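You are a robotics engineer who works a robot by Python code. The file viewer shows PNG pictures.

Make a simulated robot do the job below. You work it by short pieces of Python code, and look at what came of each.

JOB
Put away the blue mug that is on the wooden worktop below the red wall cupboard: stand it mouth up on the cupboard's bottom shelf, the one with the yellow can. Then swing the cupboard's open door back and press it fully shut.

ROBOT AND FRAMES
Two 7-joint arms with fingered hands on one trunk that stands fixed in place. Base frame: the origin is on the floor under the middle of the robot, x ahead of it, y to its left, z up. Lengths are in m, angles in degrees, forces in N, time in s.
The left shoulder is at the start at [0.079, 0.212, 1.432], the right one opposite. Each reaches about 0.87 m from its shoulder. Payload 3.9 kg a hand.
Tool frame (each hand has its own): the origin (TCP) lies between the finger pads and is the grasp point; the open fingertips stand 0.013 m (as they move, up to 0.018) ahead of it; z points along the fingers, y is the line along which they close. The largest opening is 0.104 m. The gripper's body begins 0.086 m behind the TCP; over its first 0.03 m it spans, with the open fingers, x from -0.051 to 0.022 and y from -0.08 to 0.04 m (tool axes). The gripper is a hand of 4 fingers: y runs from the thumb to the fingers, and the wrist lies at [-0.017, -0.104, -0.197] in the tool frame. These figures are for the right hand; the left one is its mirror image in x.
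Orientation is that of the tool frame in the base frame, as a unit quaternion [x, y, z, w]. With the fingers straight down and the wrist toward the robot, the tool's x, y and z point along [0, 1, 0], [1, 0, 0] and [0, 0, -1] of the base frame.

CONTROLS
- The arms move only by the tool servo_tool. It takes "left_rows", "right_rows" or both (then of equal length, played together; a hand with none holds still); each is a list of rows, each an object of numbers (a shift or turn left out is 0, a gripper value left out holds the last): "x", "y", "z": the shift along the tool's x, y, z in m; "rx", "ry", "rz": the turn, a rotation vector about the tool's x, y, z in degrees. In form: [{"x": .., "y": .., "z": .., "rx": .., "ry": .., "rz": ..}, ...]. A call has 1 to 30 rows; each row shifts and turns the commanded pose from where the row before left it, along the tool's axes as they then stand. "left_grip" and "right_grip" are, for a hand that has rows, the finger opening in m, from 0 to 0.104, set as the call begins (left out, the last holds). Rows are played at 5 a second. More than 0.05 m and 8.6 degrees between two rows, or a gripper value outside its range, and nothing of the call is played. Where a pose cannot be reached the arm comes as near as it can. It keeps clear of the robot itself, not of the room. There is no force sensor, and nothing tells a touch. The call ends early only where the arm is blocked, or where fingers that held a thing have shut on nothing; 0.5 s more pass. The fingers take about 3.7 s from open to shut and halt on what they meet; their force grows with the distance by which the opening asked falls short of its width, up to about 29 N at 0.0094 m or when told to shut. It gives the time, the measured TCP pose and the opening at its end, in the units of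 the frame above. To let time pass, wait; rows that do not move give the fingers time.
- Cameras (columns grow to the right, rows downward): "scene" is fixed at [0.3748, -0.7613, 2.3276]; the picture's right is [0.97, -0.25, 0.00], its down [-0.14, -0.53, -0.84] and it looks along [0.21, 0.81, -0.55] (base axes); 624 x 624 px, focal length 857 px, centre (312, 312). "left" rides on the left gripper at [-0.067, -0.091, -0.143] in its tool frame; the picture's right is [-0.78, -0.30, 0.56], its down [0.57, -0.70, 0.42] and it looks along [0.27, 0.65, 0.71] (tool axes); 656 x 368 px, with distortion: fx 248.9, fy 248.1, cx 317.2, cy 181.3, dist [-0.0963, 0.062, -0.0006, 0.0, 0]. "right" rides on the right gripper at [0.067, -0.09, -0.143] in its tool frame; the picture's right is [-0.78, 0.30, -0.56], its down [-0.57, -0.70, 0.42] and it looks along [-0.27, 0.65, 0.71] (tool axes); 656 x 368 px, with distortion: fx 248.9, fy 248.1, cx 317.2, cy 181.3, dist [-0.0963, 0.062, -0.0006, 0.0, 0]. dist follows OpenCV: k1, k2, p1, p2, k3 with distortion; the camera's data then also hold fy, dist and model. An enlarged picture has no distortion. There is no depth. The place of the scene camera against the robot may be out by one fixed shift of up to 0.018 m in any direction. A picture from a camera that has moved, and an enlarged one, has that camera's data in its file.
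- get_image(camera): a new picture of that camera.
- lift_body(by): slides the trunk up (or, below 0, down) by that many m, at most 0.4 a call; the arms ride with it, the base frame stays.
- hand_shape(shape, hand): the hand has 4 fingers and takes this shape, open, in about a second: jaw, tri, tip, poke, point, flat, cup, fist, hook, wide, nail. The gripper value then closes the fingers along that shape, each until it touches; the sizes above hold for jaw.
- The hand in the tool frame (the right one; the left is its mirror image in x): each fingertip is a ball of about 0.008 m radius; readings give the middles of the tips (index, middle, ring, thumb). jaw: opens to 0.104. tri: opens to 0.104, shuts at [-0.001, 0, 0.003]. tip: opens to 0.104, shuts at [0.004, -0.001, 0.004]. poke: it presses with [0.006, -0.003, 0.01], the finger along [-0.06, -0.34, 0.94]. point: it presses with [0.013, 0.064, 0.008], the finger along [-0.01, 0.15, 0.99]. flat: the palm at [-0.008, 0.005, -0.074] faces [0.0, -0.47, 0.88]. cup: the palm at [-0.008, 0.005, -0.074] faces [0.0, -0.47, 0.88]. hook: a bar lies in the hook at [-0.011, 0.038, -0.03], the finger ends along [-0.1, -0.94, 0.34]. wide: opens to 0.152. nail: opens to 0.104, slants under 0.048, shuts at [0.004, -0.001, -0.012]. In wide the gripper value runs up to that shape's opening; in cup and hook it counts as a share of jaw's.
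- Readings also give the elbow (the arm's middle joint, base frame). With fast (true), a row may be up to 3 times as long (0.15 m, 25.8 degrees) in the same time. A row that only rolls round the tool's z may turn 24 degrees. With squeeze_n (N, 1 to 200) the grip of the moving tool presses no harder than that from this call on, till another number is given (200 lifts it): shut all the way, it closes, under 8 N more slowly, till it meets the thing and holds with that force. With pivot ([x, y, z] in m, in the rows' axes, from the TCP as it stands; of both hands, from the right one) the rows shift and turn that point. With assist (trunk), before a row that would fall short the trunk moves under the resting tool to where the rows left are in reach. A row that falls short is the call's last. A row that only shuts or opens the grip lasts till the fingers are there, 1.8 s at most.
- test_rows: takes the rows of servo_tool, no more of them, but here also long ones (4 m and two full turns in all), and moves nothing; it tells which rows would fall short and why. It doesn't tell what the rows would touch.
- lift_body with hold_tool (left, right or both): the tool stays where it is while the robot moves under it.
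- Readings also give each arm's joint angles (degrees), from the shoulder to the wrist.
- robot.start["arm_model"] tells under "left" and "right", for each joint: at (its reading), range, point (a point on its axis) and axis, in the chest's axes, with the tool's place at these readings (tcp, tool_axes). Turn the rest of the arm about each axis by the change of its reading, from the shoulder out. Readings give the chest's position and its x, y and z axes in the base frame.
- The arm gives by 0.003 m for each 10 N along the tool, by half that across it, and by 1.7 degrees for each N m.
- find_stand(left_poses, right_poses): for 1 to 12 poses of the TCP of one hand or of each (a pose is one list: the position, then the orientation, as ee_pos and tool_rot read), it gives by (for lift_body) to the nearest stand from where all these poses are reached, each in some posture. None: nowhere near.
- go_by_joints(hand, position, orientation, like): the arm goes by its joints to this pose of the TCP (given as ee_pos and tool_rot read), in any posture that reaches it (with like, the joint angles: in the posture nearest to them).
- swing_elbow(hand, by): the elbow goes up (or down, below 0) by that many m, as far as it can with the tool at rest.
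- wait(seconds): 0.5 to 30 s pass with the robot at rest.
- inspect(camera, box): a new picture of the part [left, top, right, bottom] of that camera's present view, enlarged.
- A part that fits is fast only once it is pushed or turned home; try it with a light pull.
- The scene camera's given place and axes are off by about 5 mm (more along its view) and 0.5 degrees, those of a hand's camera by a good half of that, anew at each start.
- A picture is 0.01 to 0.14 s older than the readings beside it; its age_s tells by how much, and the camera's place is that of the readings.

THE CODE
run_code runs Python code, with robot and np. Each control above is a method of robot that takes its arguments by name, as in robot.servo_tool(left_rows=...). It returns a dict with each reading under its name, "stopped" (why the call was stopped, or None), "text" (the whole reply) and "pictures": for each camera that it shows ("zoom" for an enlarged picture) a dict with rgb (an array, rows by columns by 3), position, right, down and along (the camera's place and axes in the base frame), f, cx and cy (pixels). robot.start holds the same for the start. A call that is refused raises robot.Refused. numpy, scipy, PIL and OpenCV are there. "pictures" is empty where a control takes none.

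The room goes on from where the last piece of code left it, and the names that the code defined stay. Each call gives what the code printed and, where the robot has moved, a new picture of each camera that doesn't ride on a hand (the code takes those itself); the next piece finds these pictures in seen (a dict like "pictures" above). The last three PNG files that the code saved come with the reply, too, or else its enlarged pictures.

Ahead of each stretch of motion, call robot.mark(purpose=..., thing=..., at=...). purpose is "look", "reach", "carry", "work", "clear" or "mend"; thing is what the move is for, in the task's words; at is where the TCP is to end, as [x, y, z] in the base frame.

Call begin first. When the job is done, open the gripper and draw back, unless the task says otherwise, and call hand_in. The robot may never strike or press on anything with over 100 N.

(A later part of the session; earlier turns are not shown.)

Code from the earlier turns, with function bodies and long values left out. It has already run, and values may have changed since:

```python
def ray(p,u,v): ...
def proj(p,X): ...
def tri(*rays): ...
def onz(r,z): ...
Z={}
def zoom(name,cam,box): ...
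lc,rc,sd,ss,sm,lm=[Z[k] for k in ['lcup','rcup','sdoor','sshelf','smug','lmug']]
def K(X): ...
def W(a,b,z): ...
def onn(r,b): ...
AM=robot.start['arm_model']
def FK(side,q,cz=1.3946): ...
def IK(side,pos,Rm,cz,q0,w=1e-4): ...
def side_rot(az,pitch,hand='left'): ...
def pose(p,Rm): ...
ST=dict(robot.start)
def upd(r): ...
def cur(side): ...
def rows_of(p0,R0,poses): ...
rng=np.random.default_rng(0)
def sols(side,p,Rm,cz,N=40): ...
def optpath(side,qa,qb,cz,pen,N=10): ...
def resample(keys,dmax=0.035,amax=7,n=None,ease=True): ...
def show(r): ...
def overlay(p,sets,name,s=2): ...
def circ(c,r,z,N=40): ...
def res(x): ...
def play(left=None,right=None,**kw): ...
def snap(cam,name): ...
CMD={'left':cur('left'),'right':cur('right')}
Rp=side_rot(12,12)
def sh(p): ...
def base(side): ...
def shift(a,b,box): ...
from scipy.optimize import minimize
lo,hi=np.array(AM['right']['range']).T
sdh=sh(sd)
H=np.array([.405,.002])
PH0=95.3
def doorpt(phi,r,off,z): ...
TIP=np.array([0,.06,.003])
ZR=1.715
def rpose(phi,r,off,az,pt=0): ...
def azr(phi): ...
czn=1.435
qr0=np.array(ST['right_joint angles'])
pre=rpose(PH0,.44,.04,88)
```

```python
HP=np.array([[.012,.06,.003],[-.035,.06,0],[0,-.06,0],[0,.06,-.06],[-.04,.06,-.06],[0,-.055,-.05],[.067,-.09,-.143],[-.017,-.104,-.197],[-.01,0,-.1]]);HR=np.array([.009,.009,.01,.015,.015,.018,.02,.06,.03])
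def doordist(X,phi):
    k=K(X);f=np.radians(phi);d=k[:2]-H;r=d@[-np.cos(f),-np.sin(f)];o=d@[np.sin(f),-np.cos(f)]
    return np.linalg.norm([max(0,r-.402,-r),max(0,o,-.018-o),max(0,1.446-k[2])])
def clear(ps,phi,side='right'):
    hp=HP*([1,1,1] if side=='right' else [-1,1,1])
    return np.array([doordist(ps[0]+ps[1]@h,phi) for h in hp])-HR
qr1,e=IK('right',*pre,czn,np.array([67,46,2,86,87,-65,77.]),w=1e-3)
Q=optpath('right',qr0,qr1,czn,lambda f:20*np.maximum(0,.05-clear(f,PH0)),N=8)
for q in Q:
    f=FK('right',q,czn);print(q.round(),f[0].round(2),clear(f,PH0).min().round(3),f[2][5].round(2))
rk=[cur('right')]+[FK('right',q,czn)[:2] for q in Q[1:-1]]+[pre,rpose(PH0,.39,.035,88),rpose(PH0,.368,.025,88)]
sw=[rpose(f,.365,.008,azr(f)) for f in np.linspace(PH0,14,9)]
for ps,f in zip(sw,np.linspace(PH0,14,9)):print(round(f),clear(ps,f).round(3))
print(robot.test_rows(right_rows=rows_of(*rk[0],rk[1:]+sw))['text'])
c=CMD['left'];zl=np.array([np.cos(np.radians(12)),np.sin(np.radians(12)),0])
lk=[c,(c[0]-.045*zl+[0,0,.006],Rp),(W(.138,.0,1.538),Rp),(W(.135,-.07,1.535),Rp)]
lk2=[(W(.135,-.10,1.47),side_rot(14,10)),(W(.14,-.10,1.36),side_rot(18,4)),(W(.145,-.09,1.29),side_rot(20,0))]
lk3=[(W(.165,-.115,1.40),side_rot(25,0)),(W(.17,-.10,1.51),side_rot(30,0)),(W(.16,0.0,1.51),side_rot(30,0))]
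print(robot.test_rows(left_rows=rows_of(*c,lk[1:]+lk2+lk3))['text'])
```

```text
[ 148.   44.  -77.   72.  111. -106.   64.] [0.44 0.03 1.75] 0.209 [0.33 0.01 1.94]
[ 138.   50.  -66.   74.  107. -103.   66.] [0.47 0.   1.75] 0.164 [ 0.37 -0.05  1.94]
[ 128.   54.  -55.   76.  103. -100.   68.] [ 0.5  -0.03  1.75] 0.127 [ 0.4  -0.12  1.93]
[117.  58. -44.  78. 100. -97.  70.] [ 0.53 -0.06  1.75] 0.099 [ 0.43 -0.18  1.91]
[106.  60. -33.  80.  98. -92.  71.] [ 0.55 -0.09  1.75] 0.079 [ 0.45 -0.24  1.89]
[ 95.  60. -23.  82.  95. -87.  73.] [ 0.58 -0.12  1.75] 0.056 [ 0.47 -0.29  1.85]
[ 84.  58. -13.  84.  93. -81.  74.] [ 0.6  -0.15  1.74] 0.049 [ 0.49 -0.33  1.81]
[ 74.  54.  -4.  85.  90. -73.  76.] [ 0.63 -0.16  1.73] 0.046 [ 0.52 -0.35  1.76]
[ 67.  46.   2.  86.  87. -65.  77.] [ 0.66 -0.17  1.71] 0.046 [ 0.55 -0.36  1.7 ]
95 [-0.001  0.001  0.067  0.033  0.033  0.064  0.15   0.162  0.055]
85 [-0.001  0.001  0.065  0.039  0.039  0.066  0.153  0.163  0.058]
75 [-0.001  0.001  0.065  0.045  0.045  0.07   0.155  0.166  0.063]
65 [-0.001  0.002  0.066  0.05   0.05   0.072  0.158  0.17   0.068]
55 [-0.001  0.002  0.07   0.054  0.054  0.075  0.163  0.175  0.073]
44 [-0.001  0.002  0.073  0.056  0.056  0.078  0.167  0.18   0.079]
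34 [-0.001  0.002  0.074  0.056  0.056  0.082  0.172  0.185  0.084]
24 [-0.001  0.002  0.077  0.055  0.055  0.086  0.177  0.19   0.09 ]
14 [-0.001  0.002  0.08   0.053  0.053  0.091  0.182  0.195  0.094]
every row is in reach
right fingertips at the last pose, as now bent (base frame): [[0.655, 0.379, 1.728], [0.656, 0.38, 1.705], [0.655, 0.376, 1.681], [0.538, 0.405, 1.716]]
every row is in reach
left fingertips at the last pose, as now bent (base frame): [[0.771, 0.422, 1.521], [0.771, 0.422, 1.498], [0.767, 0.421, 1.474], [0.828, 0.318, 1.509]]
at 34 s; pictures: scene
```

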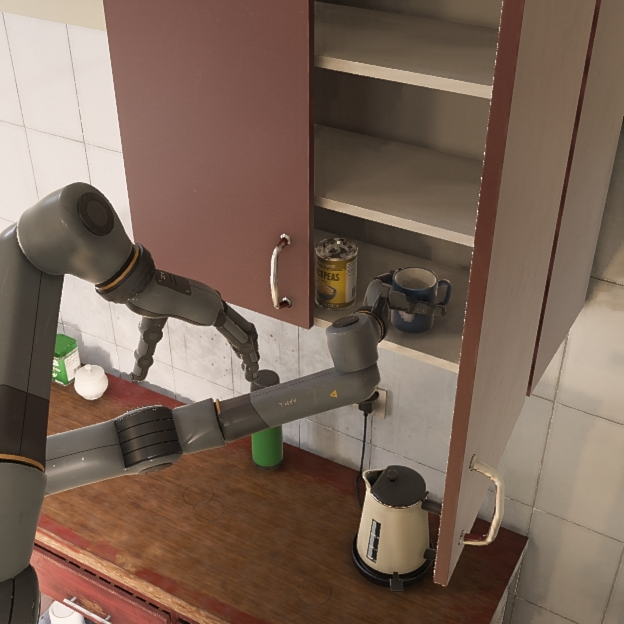

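```python
robot.mark(purpose='clear',thing='blue mug',at=list(map(float,lk[-1][0])))
play(left=resample(lk,0.022,6))
zoom('s9','scene',[310,230,450,370]);print('mug',shift(Z['s8'],Z['s9'],(400,155,580,270)),'can',shift(Z['s6'],Z['s9'],(30,40,200,300)))
snap('left','l9');
```

```text
None {'clock': 37.0, 'left_ee_pos': [0.7302, 0.3376, 1.5343], 'left_tool_rot': [-0.08, 0.772, 0.065, 0.627], 'left_gripper_width': 0.0977, 'left_shape': 'jaw', 'left_fingertips': [[-0.0118, 0.0584, 0.0034], [0.0111, 0.0596, 0.004], [0.0354, 0.0597, 0.0007], [0.0, -0.0602, 0.0009]], 'left_joint angles': [54.4, 26.5, -14.4, 85.5, -32.4, -90.2, 134.1], 'left_elbow': [0.3341, 0.3014, 1.3192], 'right_ee_pos': [0.4377, 0.0319, 1.7433], 'right_tool_rot': [0.707, 0.707, 0.0, 0.0], 'right_gripper_width': 0.104, 'right_shape': 'jaw', 'right_fingertips': [[0.0122, 0.0587, 0.0018], [-0.0107, 0.0606, 0.0041], [-0.0347, 0.0595, 0.0], [0.0001, -0.0603, 0.0009]], 'right_joint angles': [148.5, 43.7, -76.6, 72.3, 110.8, -105.5, 64.5], 'right_elbow': [0.2173, -0.2419, 1.7268], "left joints allow a turn about the tool's z of": [360.0, -100.0], 'trunk travel left (down, up)': [-0.887, 0.053], 'chest position': [0.0005, -0.0, 1.4357]}
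left err [-0.0015 -0.0007 -0.0007] [ 0.0364 -0.1616 -0.1656]
s9 {'position': array([ 0.3748, -0.7613,  2.3276]), 'right': array([ 0.969 , -0.2471,  0.    ]), 'down': array([-0.1358, -0.5324, -0.8356]), 'along': array([ 0.2065,  0.8096, -0.5494]), 'f': 3820.7, 'cx': 8.9, 'cy': 365.5, 'age_s': 0.105, 'rgb': (624, 624, 3)}
mug (0, 0, 0.87) can (0, 0, 0.97)
at 38 s; pictures: scene, s9.png, l9.png
```

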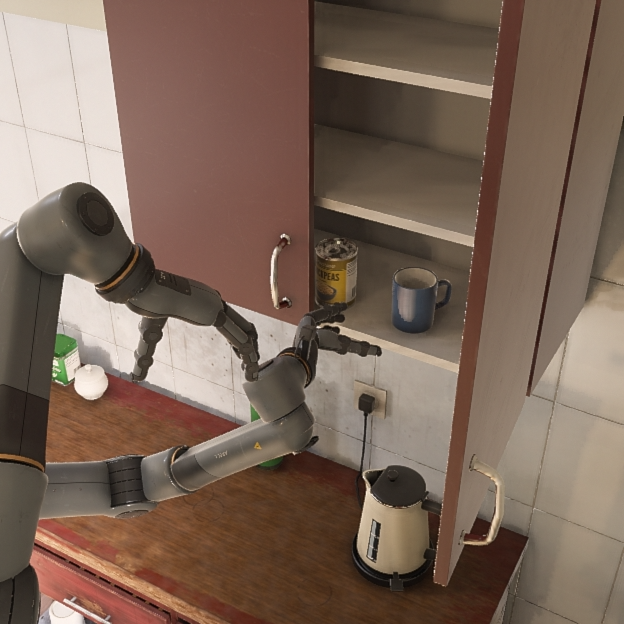

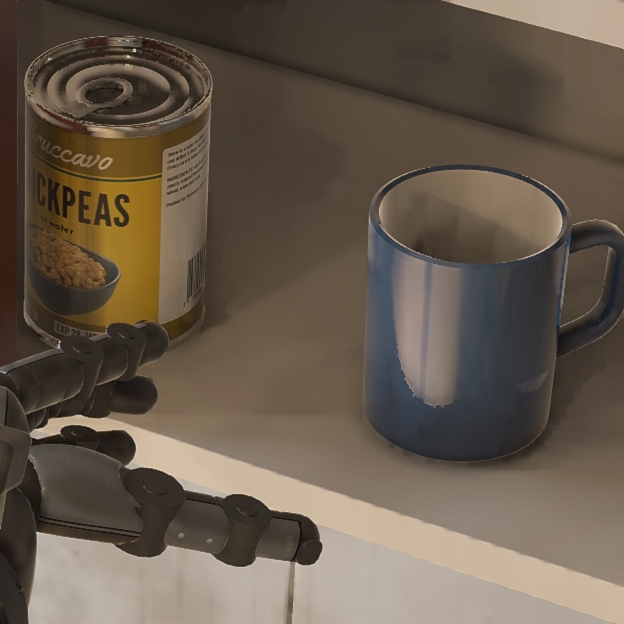

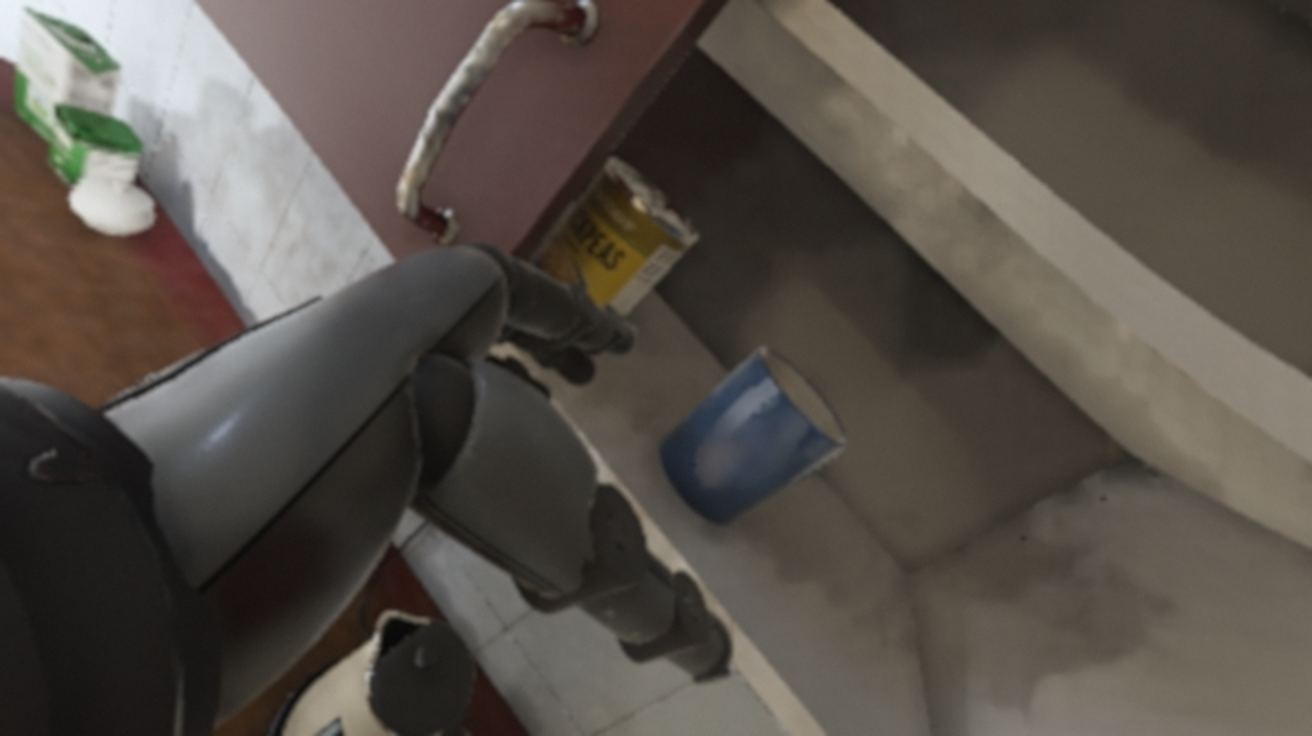

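```python
CMD['right']=rk[0]=cur('right');CMD['left']=(cur('left')[0],CMD['left'][1])
rp=resample(rk,0.03,7);lp=resample([CMD['left']]+lk2,n=len(rp))
t=robot.test_rows(left_rows=rows_of(*CMD['left'],lp),right_rows=rows_of(*CMD['right'],rp))['text'];print(len(rp),t)
if t.startswith('every'):
    robot.mark(purpose='reach',thing="cupboard's open door",at=list(map(float,rp[-1][0])))
    play(left=lp,right=rp,left_grip=0.014)
    def doormodel(phi):return np.vstack([np.linspace(doorpt(phi,0,0,1.447),doorpt(phi,.401,0,1.447),25),np.linspace(doorpt(phi,.401,0,1.447),doorpt(phi,.401,0,2.0),35)])
    p=snap('right','r10');overlay(p,[(doormodel(PH0),'cyan')],'r10.png')
```

```text
18 every row is in reach
left fingertips at the last pose, as now bent (base frame): [[0.707, 0.374, 1.302], [0.707, 0.374, 1.279], [0.703, 0.374, 1.255], [0.745, 0.261, 1.29]]
right fingertips at the last pose, as now bent (base frame): [[0.755, -0.102, 1.727], [0.756, -0.101, 1.704], [0.756, -0.105, 1.68], [0.636, -0.1, 1.715]]
None {'clock': 45.3, 'left_ee_pos': [0.7236, 0.3158, 1.2913], 'left_tool_rot': [-0.123, 0.699, 0.122, 0.694], 'left_gripper_width': 0.012, 'left_shape': 'jaw', 'left_fingertips': [[-0.0083, 0.0138, 0.0043], [0.0103, 0.0147, 0.0036], [0.0314, 0.0157, 0.0008], [-0.0001, -0.0159, 0.0031]], 'left_joint angles': [30.5, 5.3, -8.4, 69.3, -76.3, -72.1, 172.1], 'left_elbow': [0.2484, 0.2312, 1.2021], 'right_ee_pos': [0.6962, -0.1036, 1.7139], 'right_tool_rot': [0.51, 0.491, 0.509, -0.49], 'right_gripper_width': 0.104, 'right_shape': 'jaw', 'right_fingertips': [[0.0122, 0.0587, 0.0018], [-0.0107, 0.0606, 0.0041], [-0.0347, 0.0595, 0.0], [0.0001, -0.0603, 0.0009]], 'right_joint angles': [98.1, 70.1, -60.1, 78.2, 136.1, -31.7, 62.6], 'right_elbow': [0.2775, -0.4114, 1.5609], "left joints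 allow a turn about the tool's z of": [360.0, 0.0], "right joints allow a turn about the tool's z of": [60.0, -90.0], 'trunk travel left (down, up)': [-0.887, 0.053], 'chest position': [0.0006, -0.0008, 1.4352]}
left err [-0.0009 -0.0013  0.0013] [-0.1501  0.3849 -0.0497]
right err [-0.0003 -0.0018 -0.0011] [-0.1146  0.002  -0.177 ]
at 45 s; pictures: scene, r10.png
```

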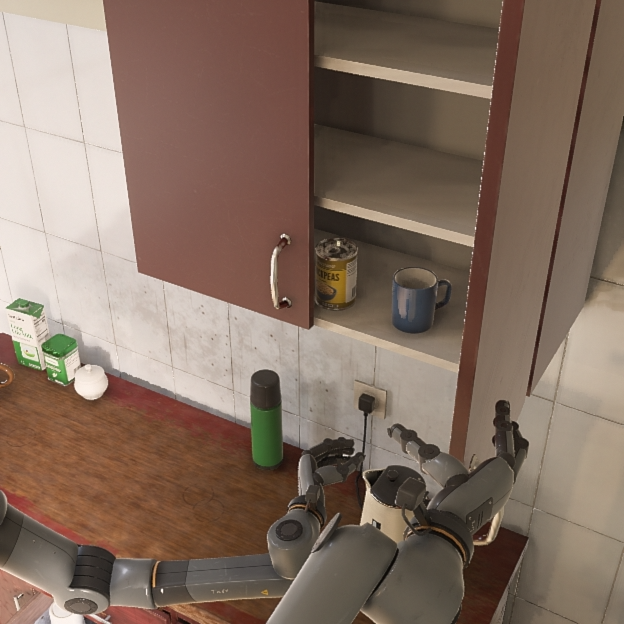

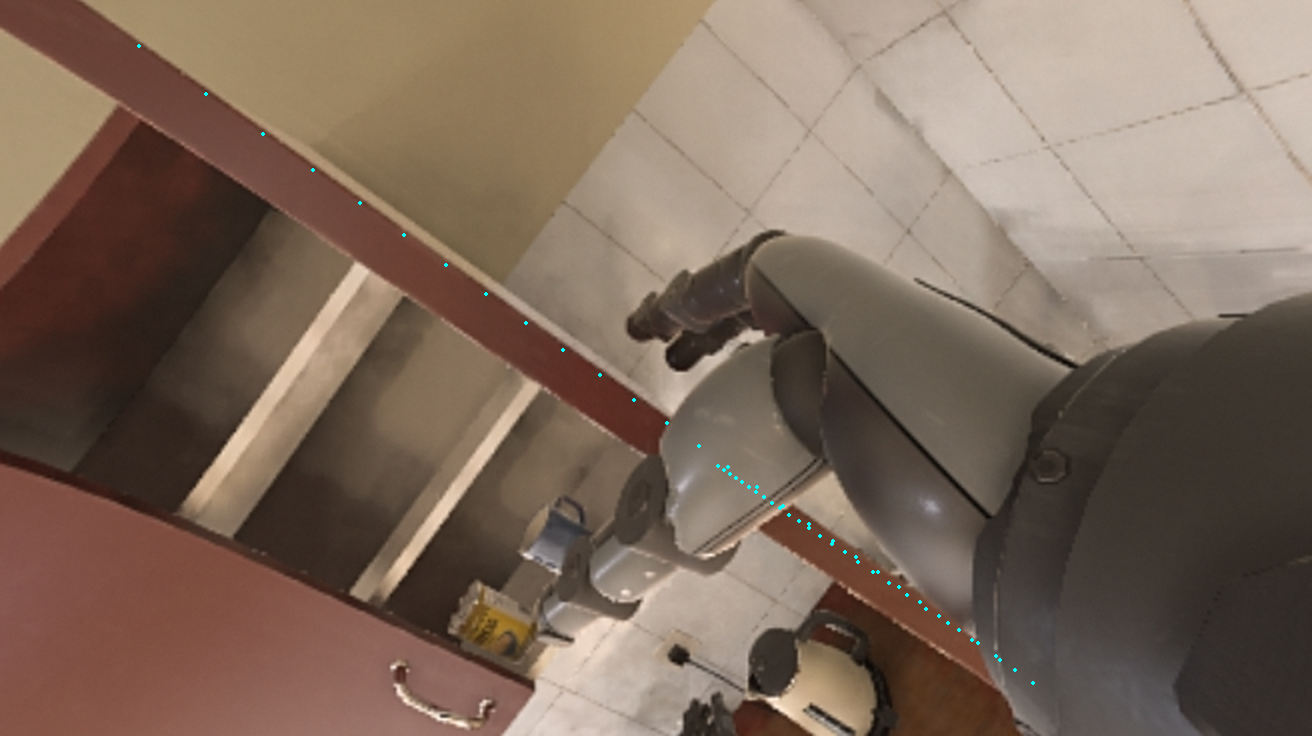

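```python
sw=[CMD['right']]+[rpose(f,.362,.008,azr(f)) for f in np.linspace(PH0,13,24)]
rp=resample(sw,n=28)
t=robot.test_rows(right_rows=rows_of(*CMD['right'],rp))['text'];print(t)
if t.startswith('every'):
    robot.mark(purpose='work',thing="cupboard's open door",at=list(map(float,rp[-1][0])))
    play(right=rp)
    p=snap('right','r11');overlay(p,[(doormodel(13),'cyan')],'r11.png')
    p=snap('left','l11');overlay(p,[(doormodel(13),'cyan'),(doormodel(0),'yellow')],'l11.png')
    p=snap('scene','s11');overlay(sh(p),[(doormodel(13),'cyan'),(doormodel(0),'yellow')],'s11.png')
```

```text
right hand would fall short: row 28 (row 28: the arm would meet the robot's body; short by 0.008 m and 0.0 degrees; the last pose is in reach with the trunk moved by 0.05 m; with assist the robot looks for a place from which the rows are in reach)
right fingertips at the last pose, as now bent (base frame): [[0.661, 0.383, 1.728], [0.662, 0.383, 1.705], [0.661, 0.379, 1.681], [0.545, 0.409, 1.716]]
at 45 s; pictures: scene
```

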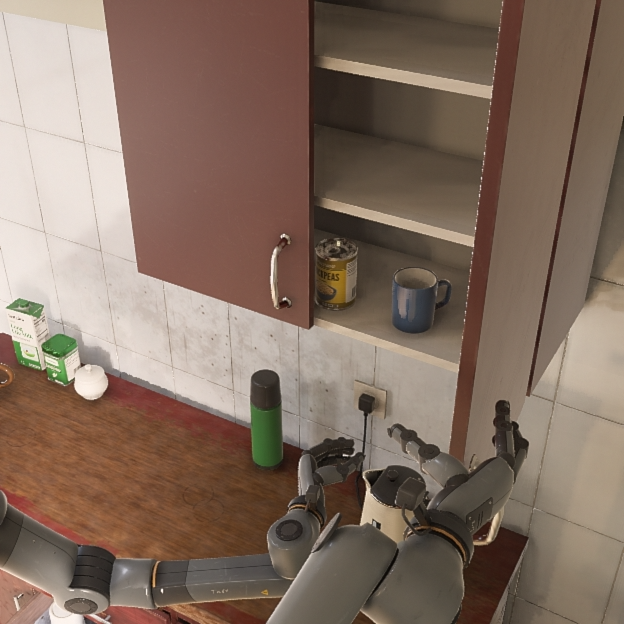

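```python
PE=16
sw=[CMD['right']]+[rpose(f,.362,.008,azr(f)) for f in np.linspace(PH0,PE,24)]
rp=resample(sw,n=28)
t=robot.test_rows(right_rows=rows_of(*CMD['right'],rp))['text'];print(t)
if t.startswith('every'):
    robot.mark(purpose='work',thing="cupboard's open door",at=list(map(float,rp[-1][0])))
    play(right=rp)
    p=snap('right','r11');overlay(p,[(doormodel(PE),'cyan')],'r11.png')
    p=snap('left','l11');overlay(p,[(doormodel(PE),'cyan'),(doormodel(0),'yellow')],'l11.png')
    p=snap('scene','s11');overlay(sh(p),[(doormodel(PE),'cyan'),(doormodel(0),'yellow')],'s11.png')
```

```text
every row is in reach
right fingertips at the last pose, as now bent (base frame): [[0.651, 0.366, 1.728], [0.653, 0.367, 1.705], [0.652, 0.363, 1.681], [0.535, 0.391, 1.716]]
None {'clock': 52.4, 'left_ee_pos': [0.7234, 0.3171, 1.2908], 'left_tool_rot': [-0.123, 0.699, 0.122, 0.694], 'left_gripper_width': 0.012, 'left_shape': 'jaw', 'left_fingertips': [[-0.0083, 0.0138, 0.0043], [0.0103, 0.0147, 0.0036], [0.0314, 0.0157, 0.0008], [-0.0001, -0.0159, 0.0031]], 'left_joint angles': [30.5, 5.3, -8.4, 69.2, -76.3, -72.0, 172.2], 'left_elbow': [0.2484, 0.2312, 1.2021], 'right_ee_pos': [0.594, 0.377, 1.7162], 'right_tool_rot': [0.554, 0.44, 0.554, -0.439], 'right_gripper_width': 0.1041, 'right_shape': 'jaw', 'right_fingertips': [[0.0122, 0.0587, 0.0018], [-0.0107, 0.0606, 0.0041], [-0.0347, 0.0595, 0.0], [0.0001, -0.0603, 0.0009]], 'right_joint angles': [109.5, -0.7, -51.7, 53.6, 23.4, -43.0, 150.6], 'right_elbow': [0.3365, -0.0774, 1.5325], "right joints allow a turn about the tool's z of": [10.0, -40.0], 'trunk travel left (down, up)': [-0.887, 0.053], 'chest position': [0.0009, -0.0002, 1.4362]}
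right err [ 0.     -0.0007  0.0012] [-0.0635 -0.0504  0.0093]
at 52 s; pictures: scene, r11.png, l11.png, s11.png
```

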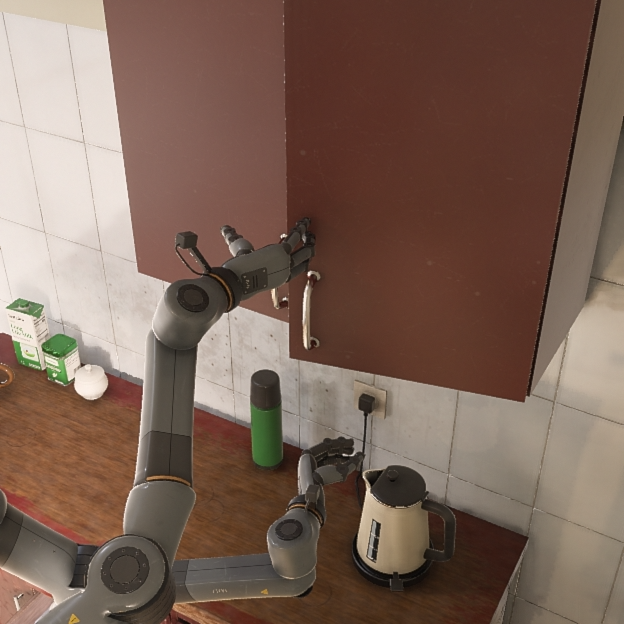

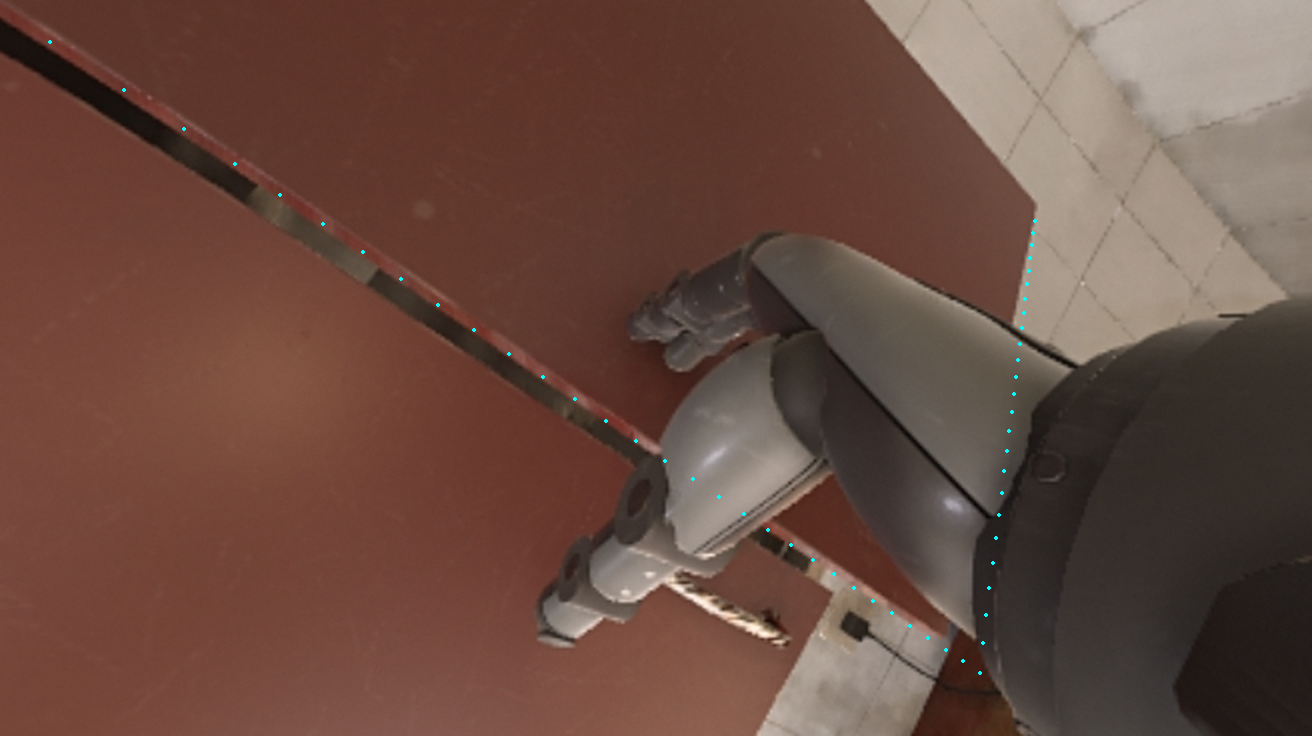

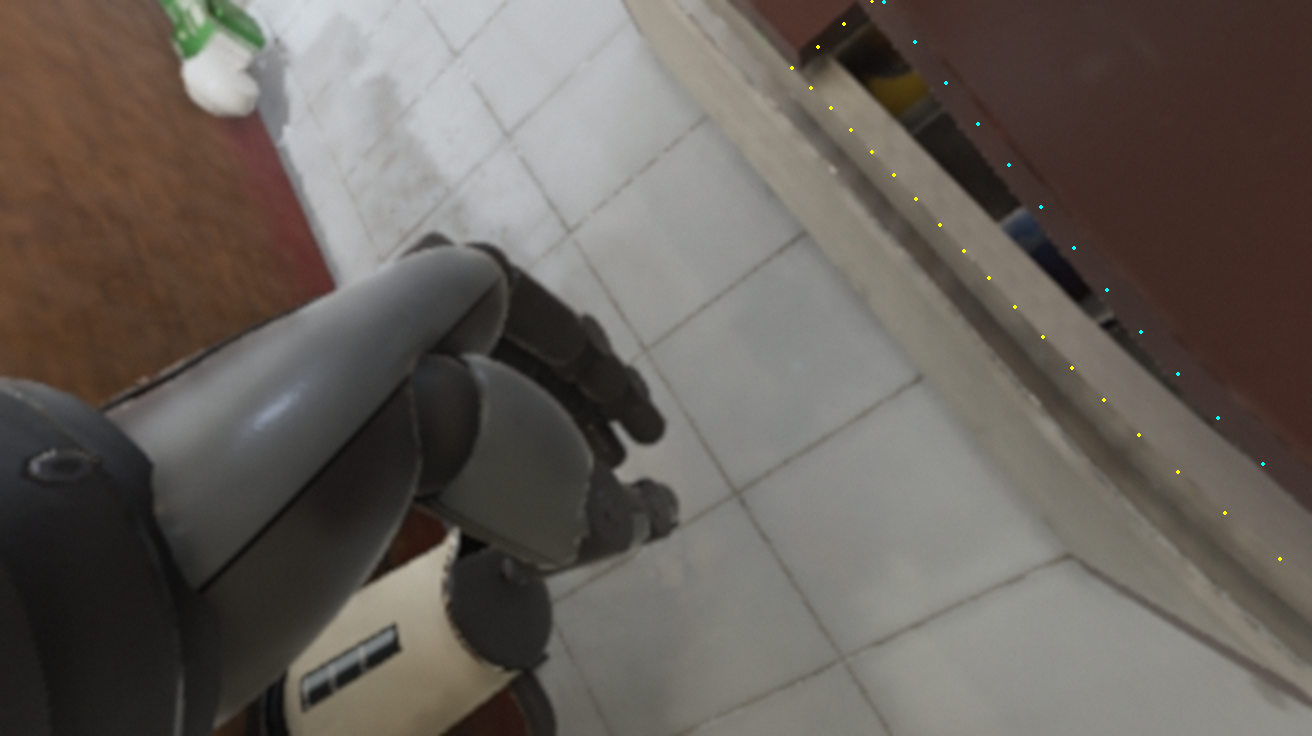

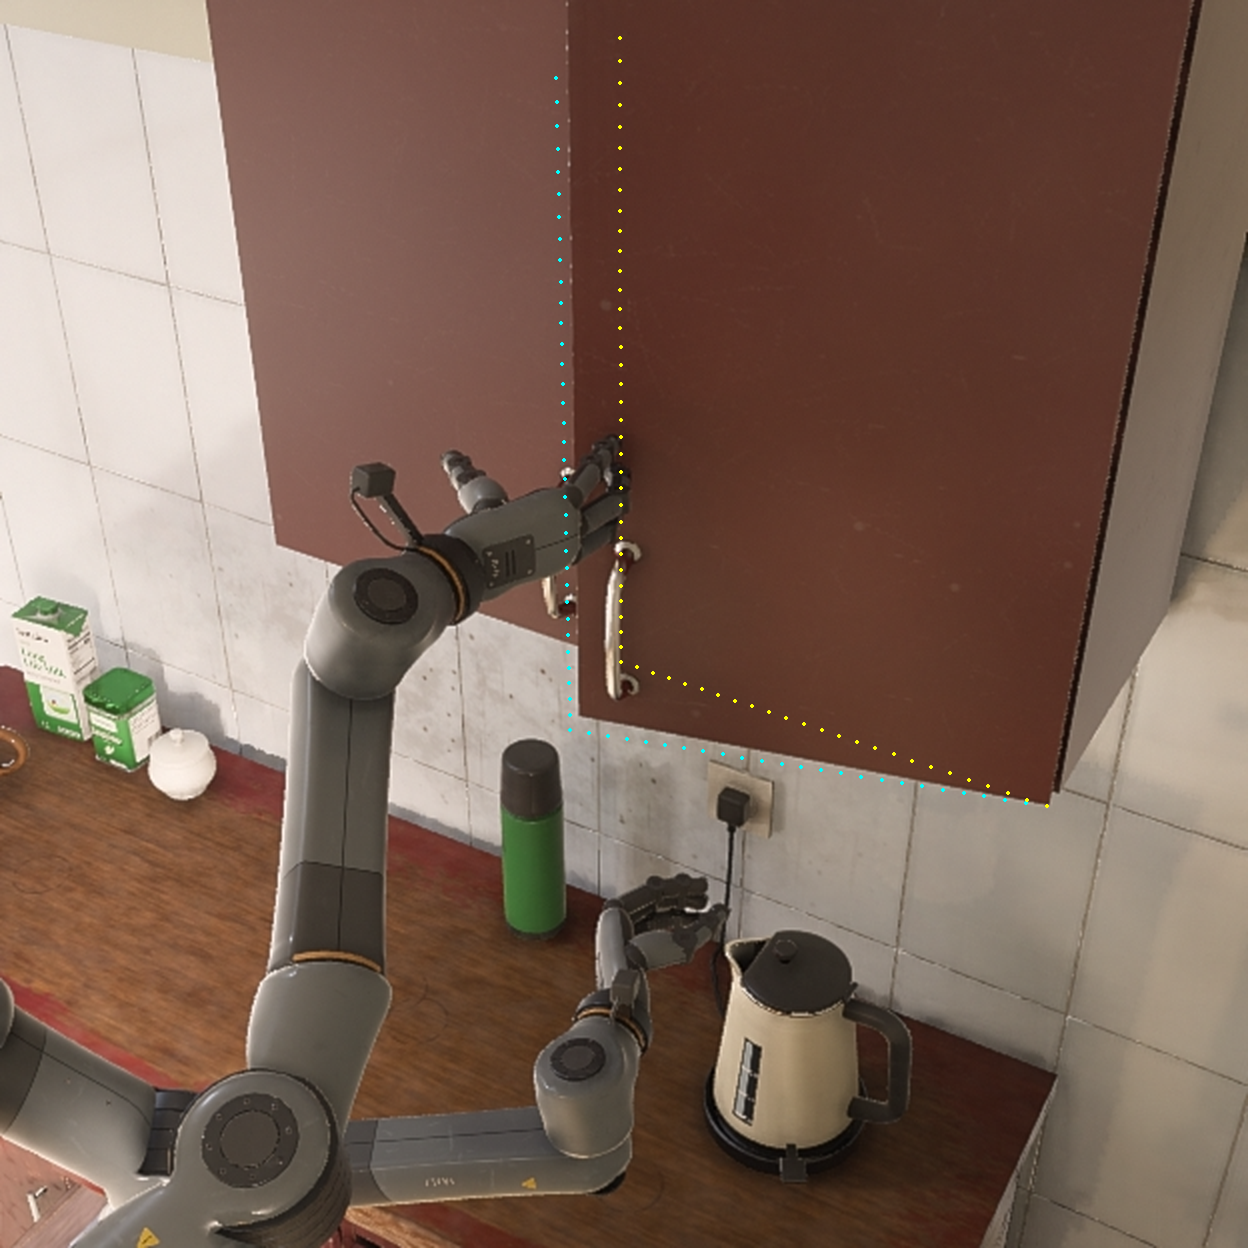

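```python
s11=sh(Z['s11'])
print('free corner',K(onz(ray(s11,579/2,715/2),1.45)),'hinge',K(onz(ray(s11,1049/2,803/2),1.45)))
print('left door corner',K(tri(ray(Z['l11'],797/2,57/2),ray(sh(ss),53,424),ray(lc,297,314))[0]))
Rl=side_rot(30,0)
lk=[CMD['left'],(W(.16,-.112,1.40),side_rot(25,0)),(W(.165,-.108,1.485),side_rot(29,0)),(W(.165,-.088,1.515),Rl)]
rk=[CMD['right'],(np.array([.55,.25,1.715]),side_rot(74,0,'right')),(np.array([.50,-.02,1.69]),side_rot(60,0,'right'))]
lp=resample(lk,n=16);rp=resample(rk,n=16)
t=robot.test_rows(left_rows=rows_of(*CMD['left'],lp+[(W(.155,0,1.515),Rl)]),right_rows=rows_of(*CMD['right'],rp+rp[-1:]))['text'];print(t)
if t.startswith('every'):
    robot.mark(purpose='reach',thing="cupboard's open door",at=list(map(float,lp[-1][0])))
    play(left=lp,right=rp)
    print(K(cur('left')[0]))
    p=snap('left','l12');overlay(p,[(doormodel(14),'cyan'),(doormodel(0),'yellow')],'l12.png')
```

```text
free corner [ 0.0168 -0.0898  1.45  ] hinge [0.4059 0.0032 1.45  ]
left door corner [ 0.0031 -0.0021  1.4517]
every row is in reach
left fingertips at the last pose, as now bent (base frame): [[0.792, 0.388, 1.523], [0.792, 0.389, 1.504], [0.789, 0.387, 1.484], [0.806, 0.361, 1.514]]
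right fingertips at the last pose, as now bent (base frame): [[0.552, -0.048, 1.703], [0.553, -0.048, 1.68], [0.551, -0.051, 1.656], [0.448, 0.01, 1.691]]
None {'clock': 56.5, 'left_ee_pos': [0.7393, 0.3037, 1.5155], 'left_tool_rot': [-0.183, 0.685, 0.183, 0.681], 'left_gripper_width': 0.012, 'left_shape': 'jaw', 'left_fingertips': [[-0.0083, 0.0138, 0.0043], [0.0103, 0.0147, 0.0036], [0.0314, 0.0157, 0.0008], [-0.0001, -0.0159, 0.0031]], 'left_joint angles': [59.6, 10.9, -10.7, 62.4, -64.4, -90.8, 153.7], 'left_elbow': [0.3497, 0.22, 1.3193], 'right_ee_pos': [0.5003, -0.0211, 1.6905], 'right_tool_rot': [0.613, 0.352, 0.613, -0.353], 'right_gripper_width': 0.1041, 'right_shape': 'jaw', 'right_fingertips': [[0.0122, 0.0587, 0.0018], [-0.0107, 0.0606, 0.0041], [-0.0347, 0.0595, 0.0], [0.0001, -0.0603, 0.0009]], 'right_joint angles': [67.9, 53.0, -23.2, 136.1, 32.9, -79.4, 147.7], 'right_elbow': [0.3223, -0.391, 1.4318], "left joints allow a turn about the tool's z of": [360.0, -40.0], "right joints allow a turn about the tool's z of": [50.0, -360.0], 'trunk travel left (down, up)': [-0.887, 0.053], 'chest position': [-0.0, -0.0002, 1.4341]}
left err [-0.0008 -0.0006  0.0005] [-0.0839  0.3131 -0.0015]
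right err [ 0.0003 -0.0011  0.0005] [ 0.0702  0.0405 -0.1987]
[ 0.1649 -0.0889  1.5155]
at 57 s; pictures: scene, l12.png
```

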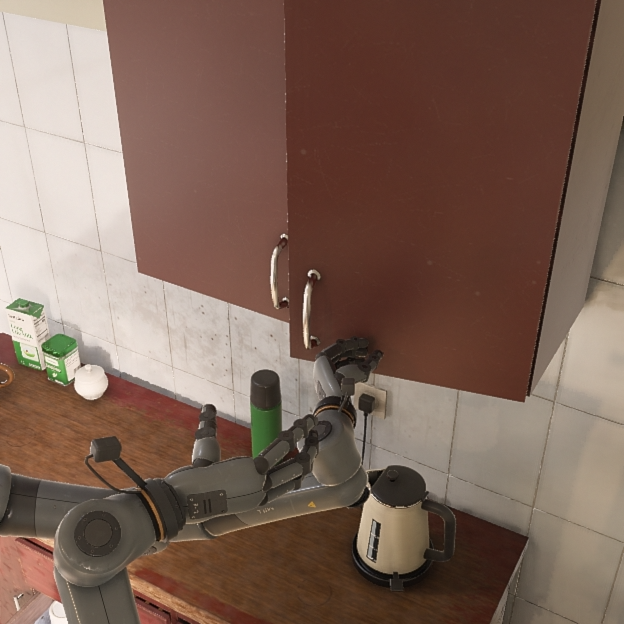

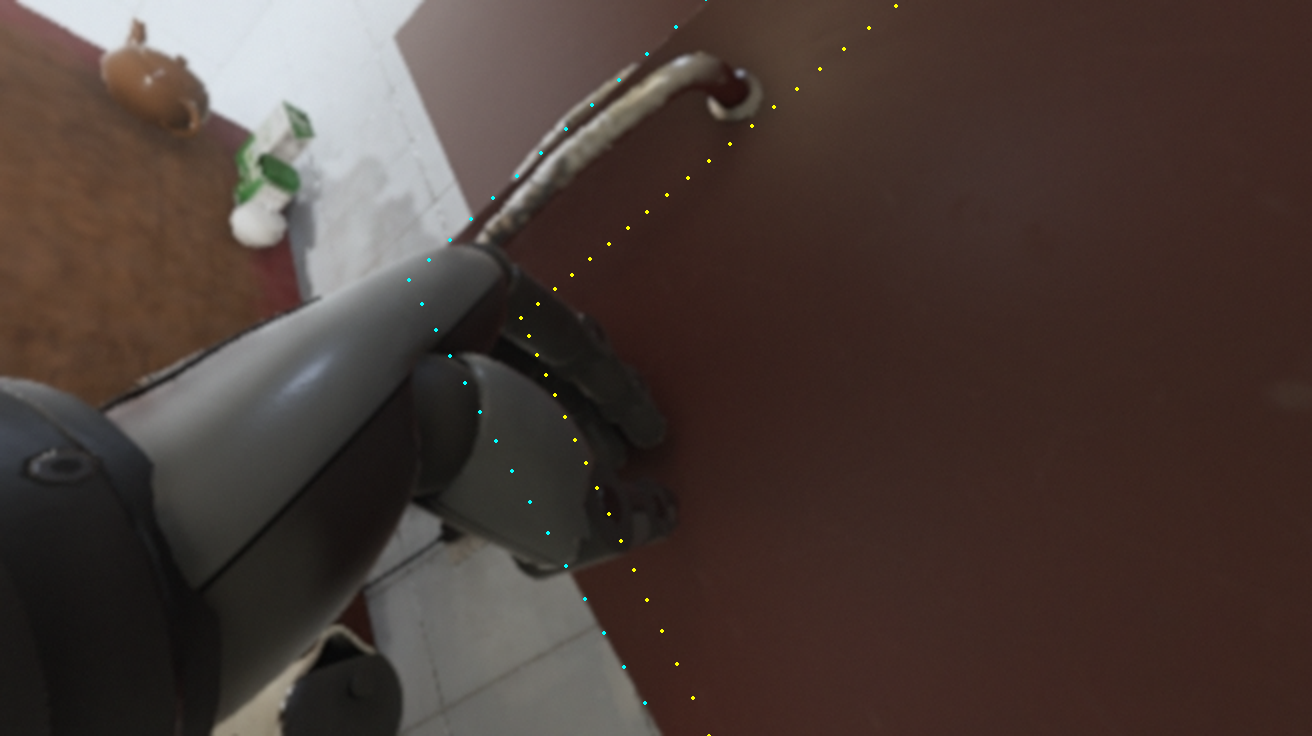

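```python
bs_=[-.083,-.076,-.067,-.058,-.049,-.040,-.032,-.025,-.020,-.016,-.0135,-.012]
lp=[(W(np.interp(b_,[-.088,-.012],[.165,.158]),b_,1.515),side_rot(np.interp(b_,[-.088,-.03],[30,34]),0)) for b_ in bs_]
t=robot.test_rows(left_rows=rows_of(*CMD['left'],lp))['text'];print(t)
if t.startswith('every'):
    robot.mark(purpose='work',thing="cupboard's open door",at=list(map(float,lp[-1][0])))
    play(left=lp)
    print(K(cur('left')[0]))
    p=snap('left','l13')
    zoom('s13','scene',[260,220,400,360])
    snap('right','r13')
```

```text
every row is in reach
left fingertips at the last pose, as now bent (base frame): [[0.785, 0.377, 1.523], [0.784, 0.378, 1.504], [0.781, 0.376, 1.484], [0.8, 0.351, 1.515]]
None {'clock': 59.4, 'left_ee_pos': [0.7827, 0.3556, 1.5179], 'left_tool_rot': [-0.207, 0.676, 0.208, 0.676], 'left_gripper_width': 0.0129, 'left_shape': 'jaw', 'left_fingertips': [[-0.0081, 0.012, 0.0028], [0.0116, 0.0145, 0.0027], [0.0314, 0.0157, 0.0008], [-0.0001, -0.0159, 0.0031]], 'left_joint angles': [69.2, 14.6, -9.0, 40.5, -62.8, -85.1, 163.7], 'left_elbow': [0.3725, 0.2232, 1.3681], 'right_ee_pos': [0.4961, -0.0244, 1.6923], 'right_tool_rot': [0.61, 0.352, 0.614, -0.355], 'right_gripper_width': 0.1041, 'right_shape': 'jaw', 'right_fingertips': [[0.0122, 0.0587, 0.0018], [-0.0107, 0.0606, 0.0041], [-0.0347, 0.0595, 0.0], [0.0001, -0.0603, 0.0009]], 'right_joint angles': [68.0, 53.0, -23.3, 136.1, 32.9, -79.4, 147.7], 'right_elbow': [0.3223, -0.391, 1.4318], "left joints allow a turn about the tool's z of": [360.0, -10.0], 'trunk travel left (down, up)': [-0.887, 0.053], 'chest position': [-0.0026, -0.0035, 1.4335]}
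left err [-0.0063 -0.0073  0.0029] [0.0775 0.0237 0.128 ]
[ 0.1587 -0.0216  1.5179]
s13 {'position': array([ 0.3748, -0.7613,  2.3276]), 'right': array([ 0.969 , -0.2471,  0.    ]), 'down': array([-0.1358, -0.5324, -0.8356]), 'along': array([ 0.2065,  0.8096, -0.5494]), 'f': 3820.7, 'cx': 231.8, 'cy': 410.1, 'age_s': 0.112, 'rgb': (624, 624, 3)}
at 59 s; pictures: scene, l13.png, s13.png, r13.png
```

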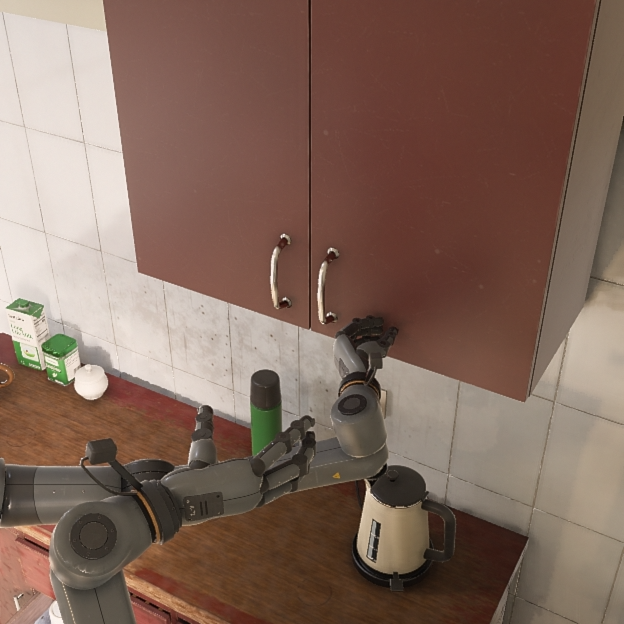

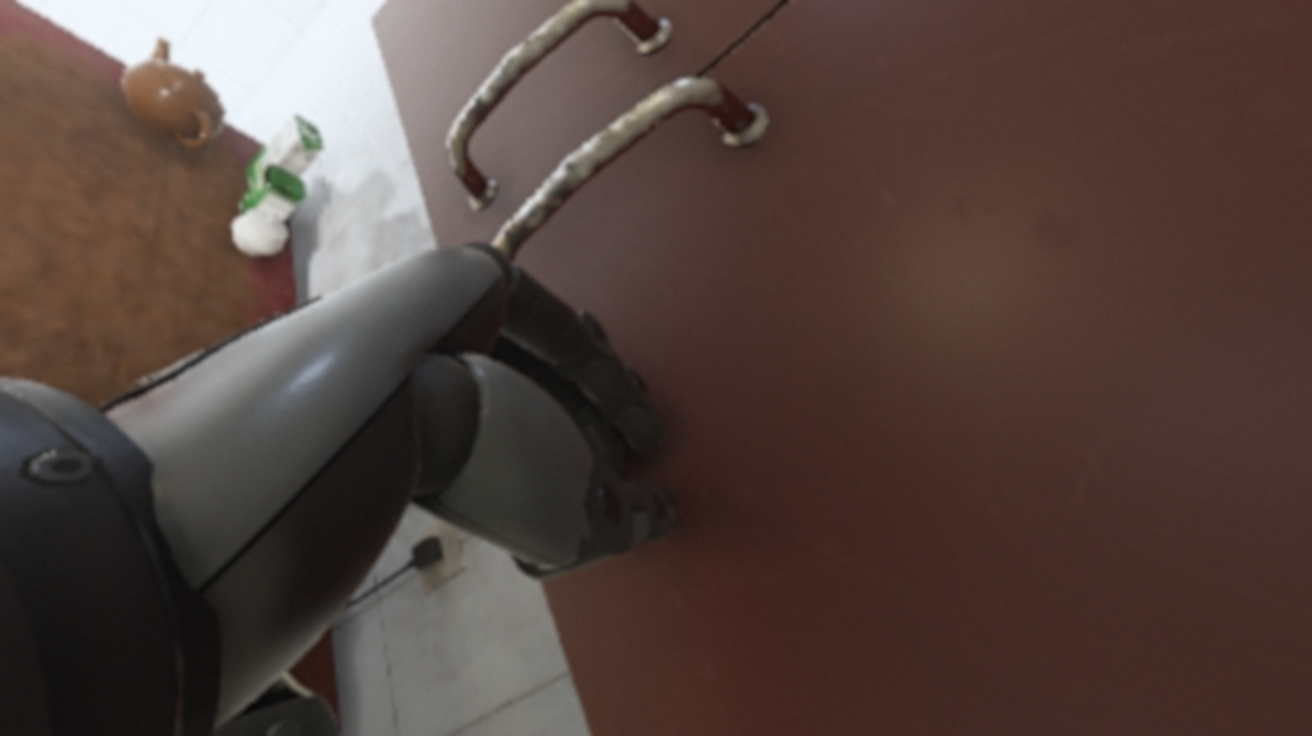

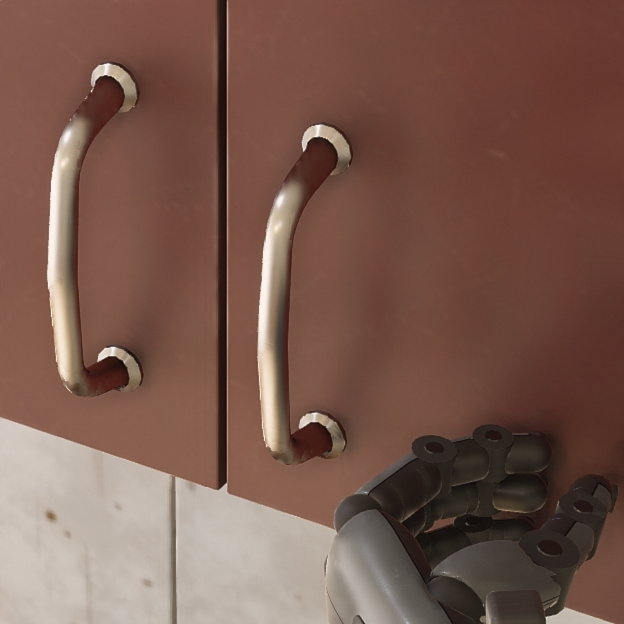

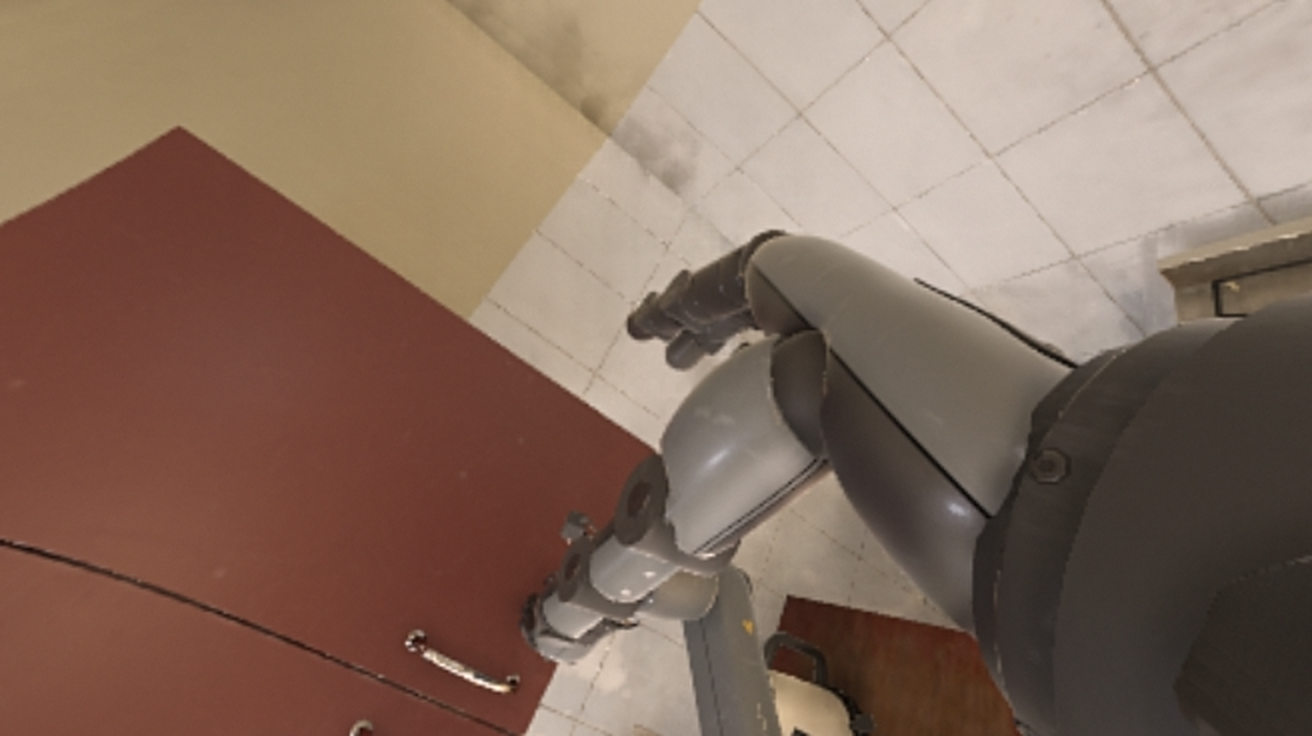

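```python
b0=base('left');print(K(b0))
CMD['left']=(b0,CMD['left'][1])
lk=[CMD['left'],(W(.16,-.08,1.512),side_rot(30,0)),(W(.15,-.15,1.47),side_rot(15,3))]
lp=resample(lk,n=9)
t=robot.test_rows(left_rows=rows_of(*CMD['left'],lp))['text'];print(t)
if t.startswith('every'):
    robot.mark(purpose='clear',thing="cupboard's door",at=list(map(float,lp[-1][0])))
    play(left=lp,left_grip=0.104)
    print(K(cur('left')[0]))
    p=snap('left','l14')
    zoom('s14','scene',[260,220,400,360])
    print('right handle',shift(Z['s13'],Z['s14'],(250,115,360,300)),'left handle',shift(Z['s13'],Z['s14'],(40,55,150,250)))
    now=robot.get_image(camera='scene')['pictures']['scene']
    for nm,bx in dict(kettle=(390,490,455,590),bottle=(248,366,284,405),sugar=(72,362,110,402)).items():print(nm,shift(Z['s11'],now,bx))
```

```text
[ 0.1583 -0.0119  1.5152]
every row is in reach
left fingertips at the last pose, as now bent (base frame): [[0.685, 0.284, 1.478], [0.684, 0.286, 1.459], [0.68, 0.286, 1.439], [0.692, 0.257, 1.47]]
None {'clock': 61.6, 'left_ee_pos': [0.6852, 0.2714, 1.469], 'left_tool_rot': [-0.094, 0.719, 0.092, 0.682], 'left_gripper_width': 0.1032, 'left_shape': 'jaw', 'left_fingertips': [[-0.0124, 0.0587, 0.0031], [0.0108, 0.0588, 0.0042], [0.0353, 0.0607, 0.0005], [0.0001, -0.0607, 0.0006]], 'left_joint angles': [41.2, 12.3, -16.0, 92.0, -56.9, -88.0, 143.3], 'left_elbow': [0.2927, 0.2469, 1.2428], 'right_ee_pos': [0.4986, -0.0205, 1.6911], 'right_tool_rot': [0.612, 0.353, 0.613, -0.353], 'right_gripper_width': 0.1041, 'right_shape': 'jaw', 'right_fingertips': [[0.0122, 0.0587, 0.0018], [-0.0107, 0.0606, 0.0041], [-0.0347, 0.0595, 0.0], [0.0001, -0.0603, 0.0009]], 'right_joint angles': [67.8, 52.9, -23.3, 136.2, 32.7, -79.5, 147.8], 'right_elbow': [0.3223, -0.391, 1.4318],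 "left joints allow a turn about the tool's z of": [180.0, -70.0], 'trunk travel left (down, up)': [-0.887, 0.053], 'chest position': [0.0003, 0.0008, 1.4361]}
left err [-0.0003  0.0002 -0.001 ] [0.2273 0.0555 0.1189]
[ 0.1496 -0.1501  1.469 ]
s14 {'position': array([ 0.3748, -0.7613,  2.3276]), 'right': array([ 0.969 , -0.2471,  0.    ]), 'down': array([-0.1358, -0.5324, -0.8356]), 'along': array([ 0.2065,  0.8096, -0.5494]), 'f': 3820.7, 'cx': 231.8, 'cy': 410.1, 'age_s': 0.121, 'rgb': (624, 624, 3)}
right handle (0, 0, 0.99) left handle (0, 0, 0.99)
kettle (0, 0, 1.0)
bottle (0, 0, 0.94)
sugar (0, 0, 1.0)
at 62 s; pictures: scene, l14.png, s14.png
```

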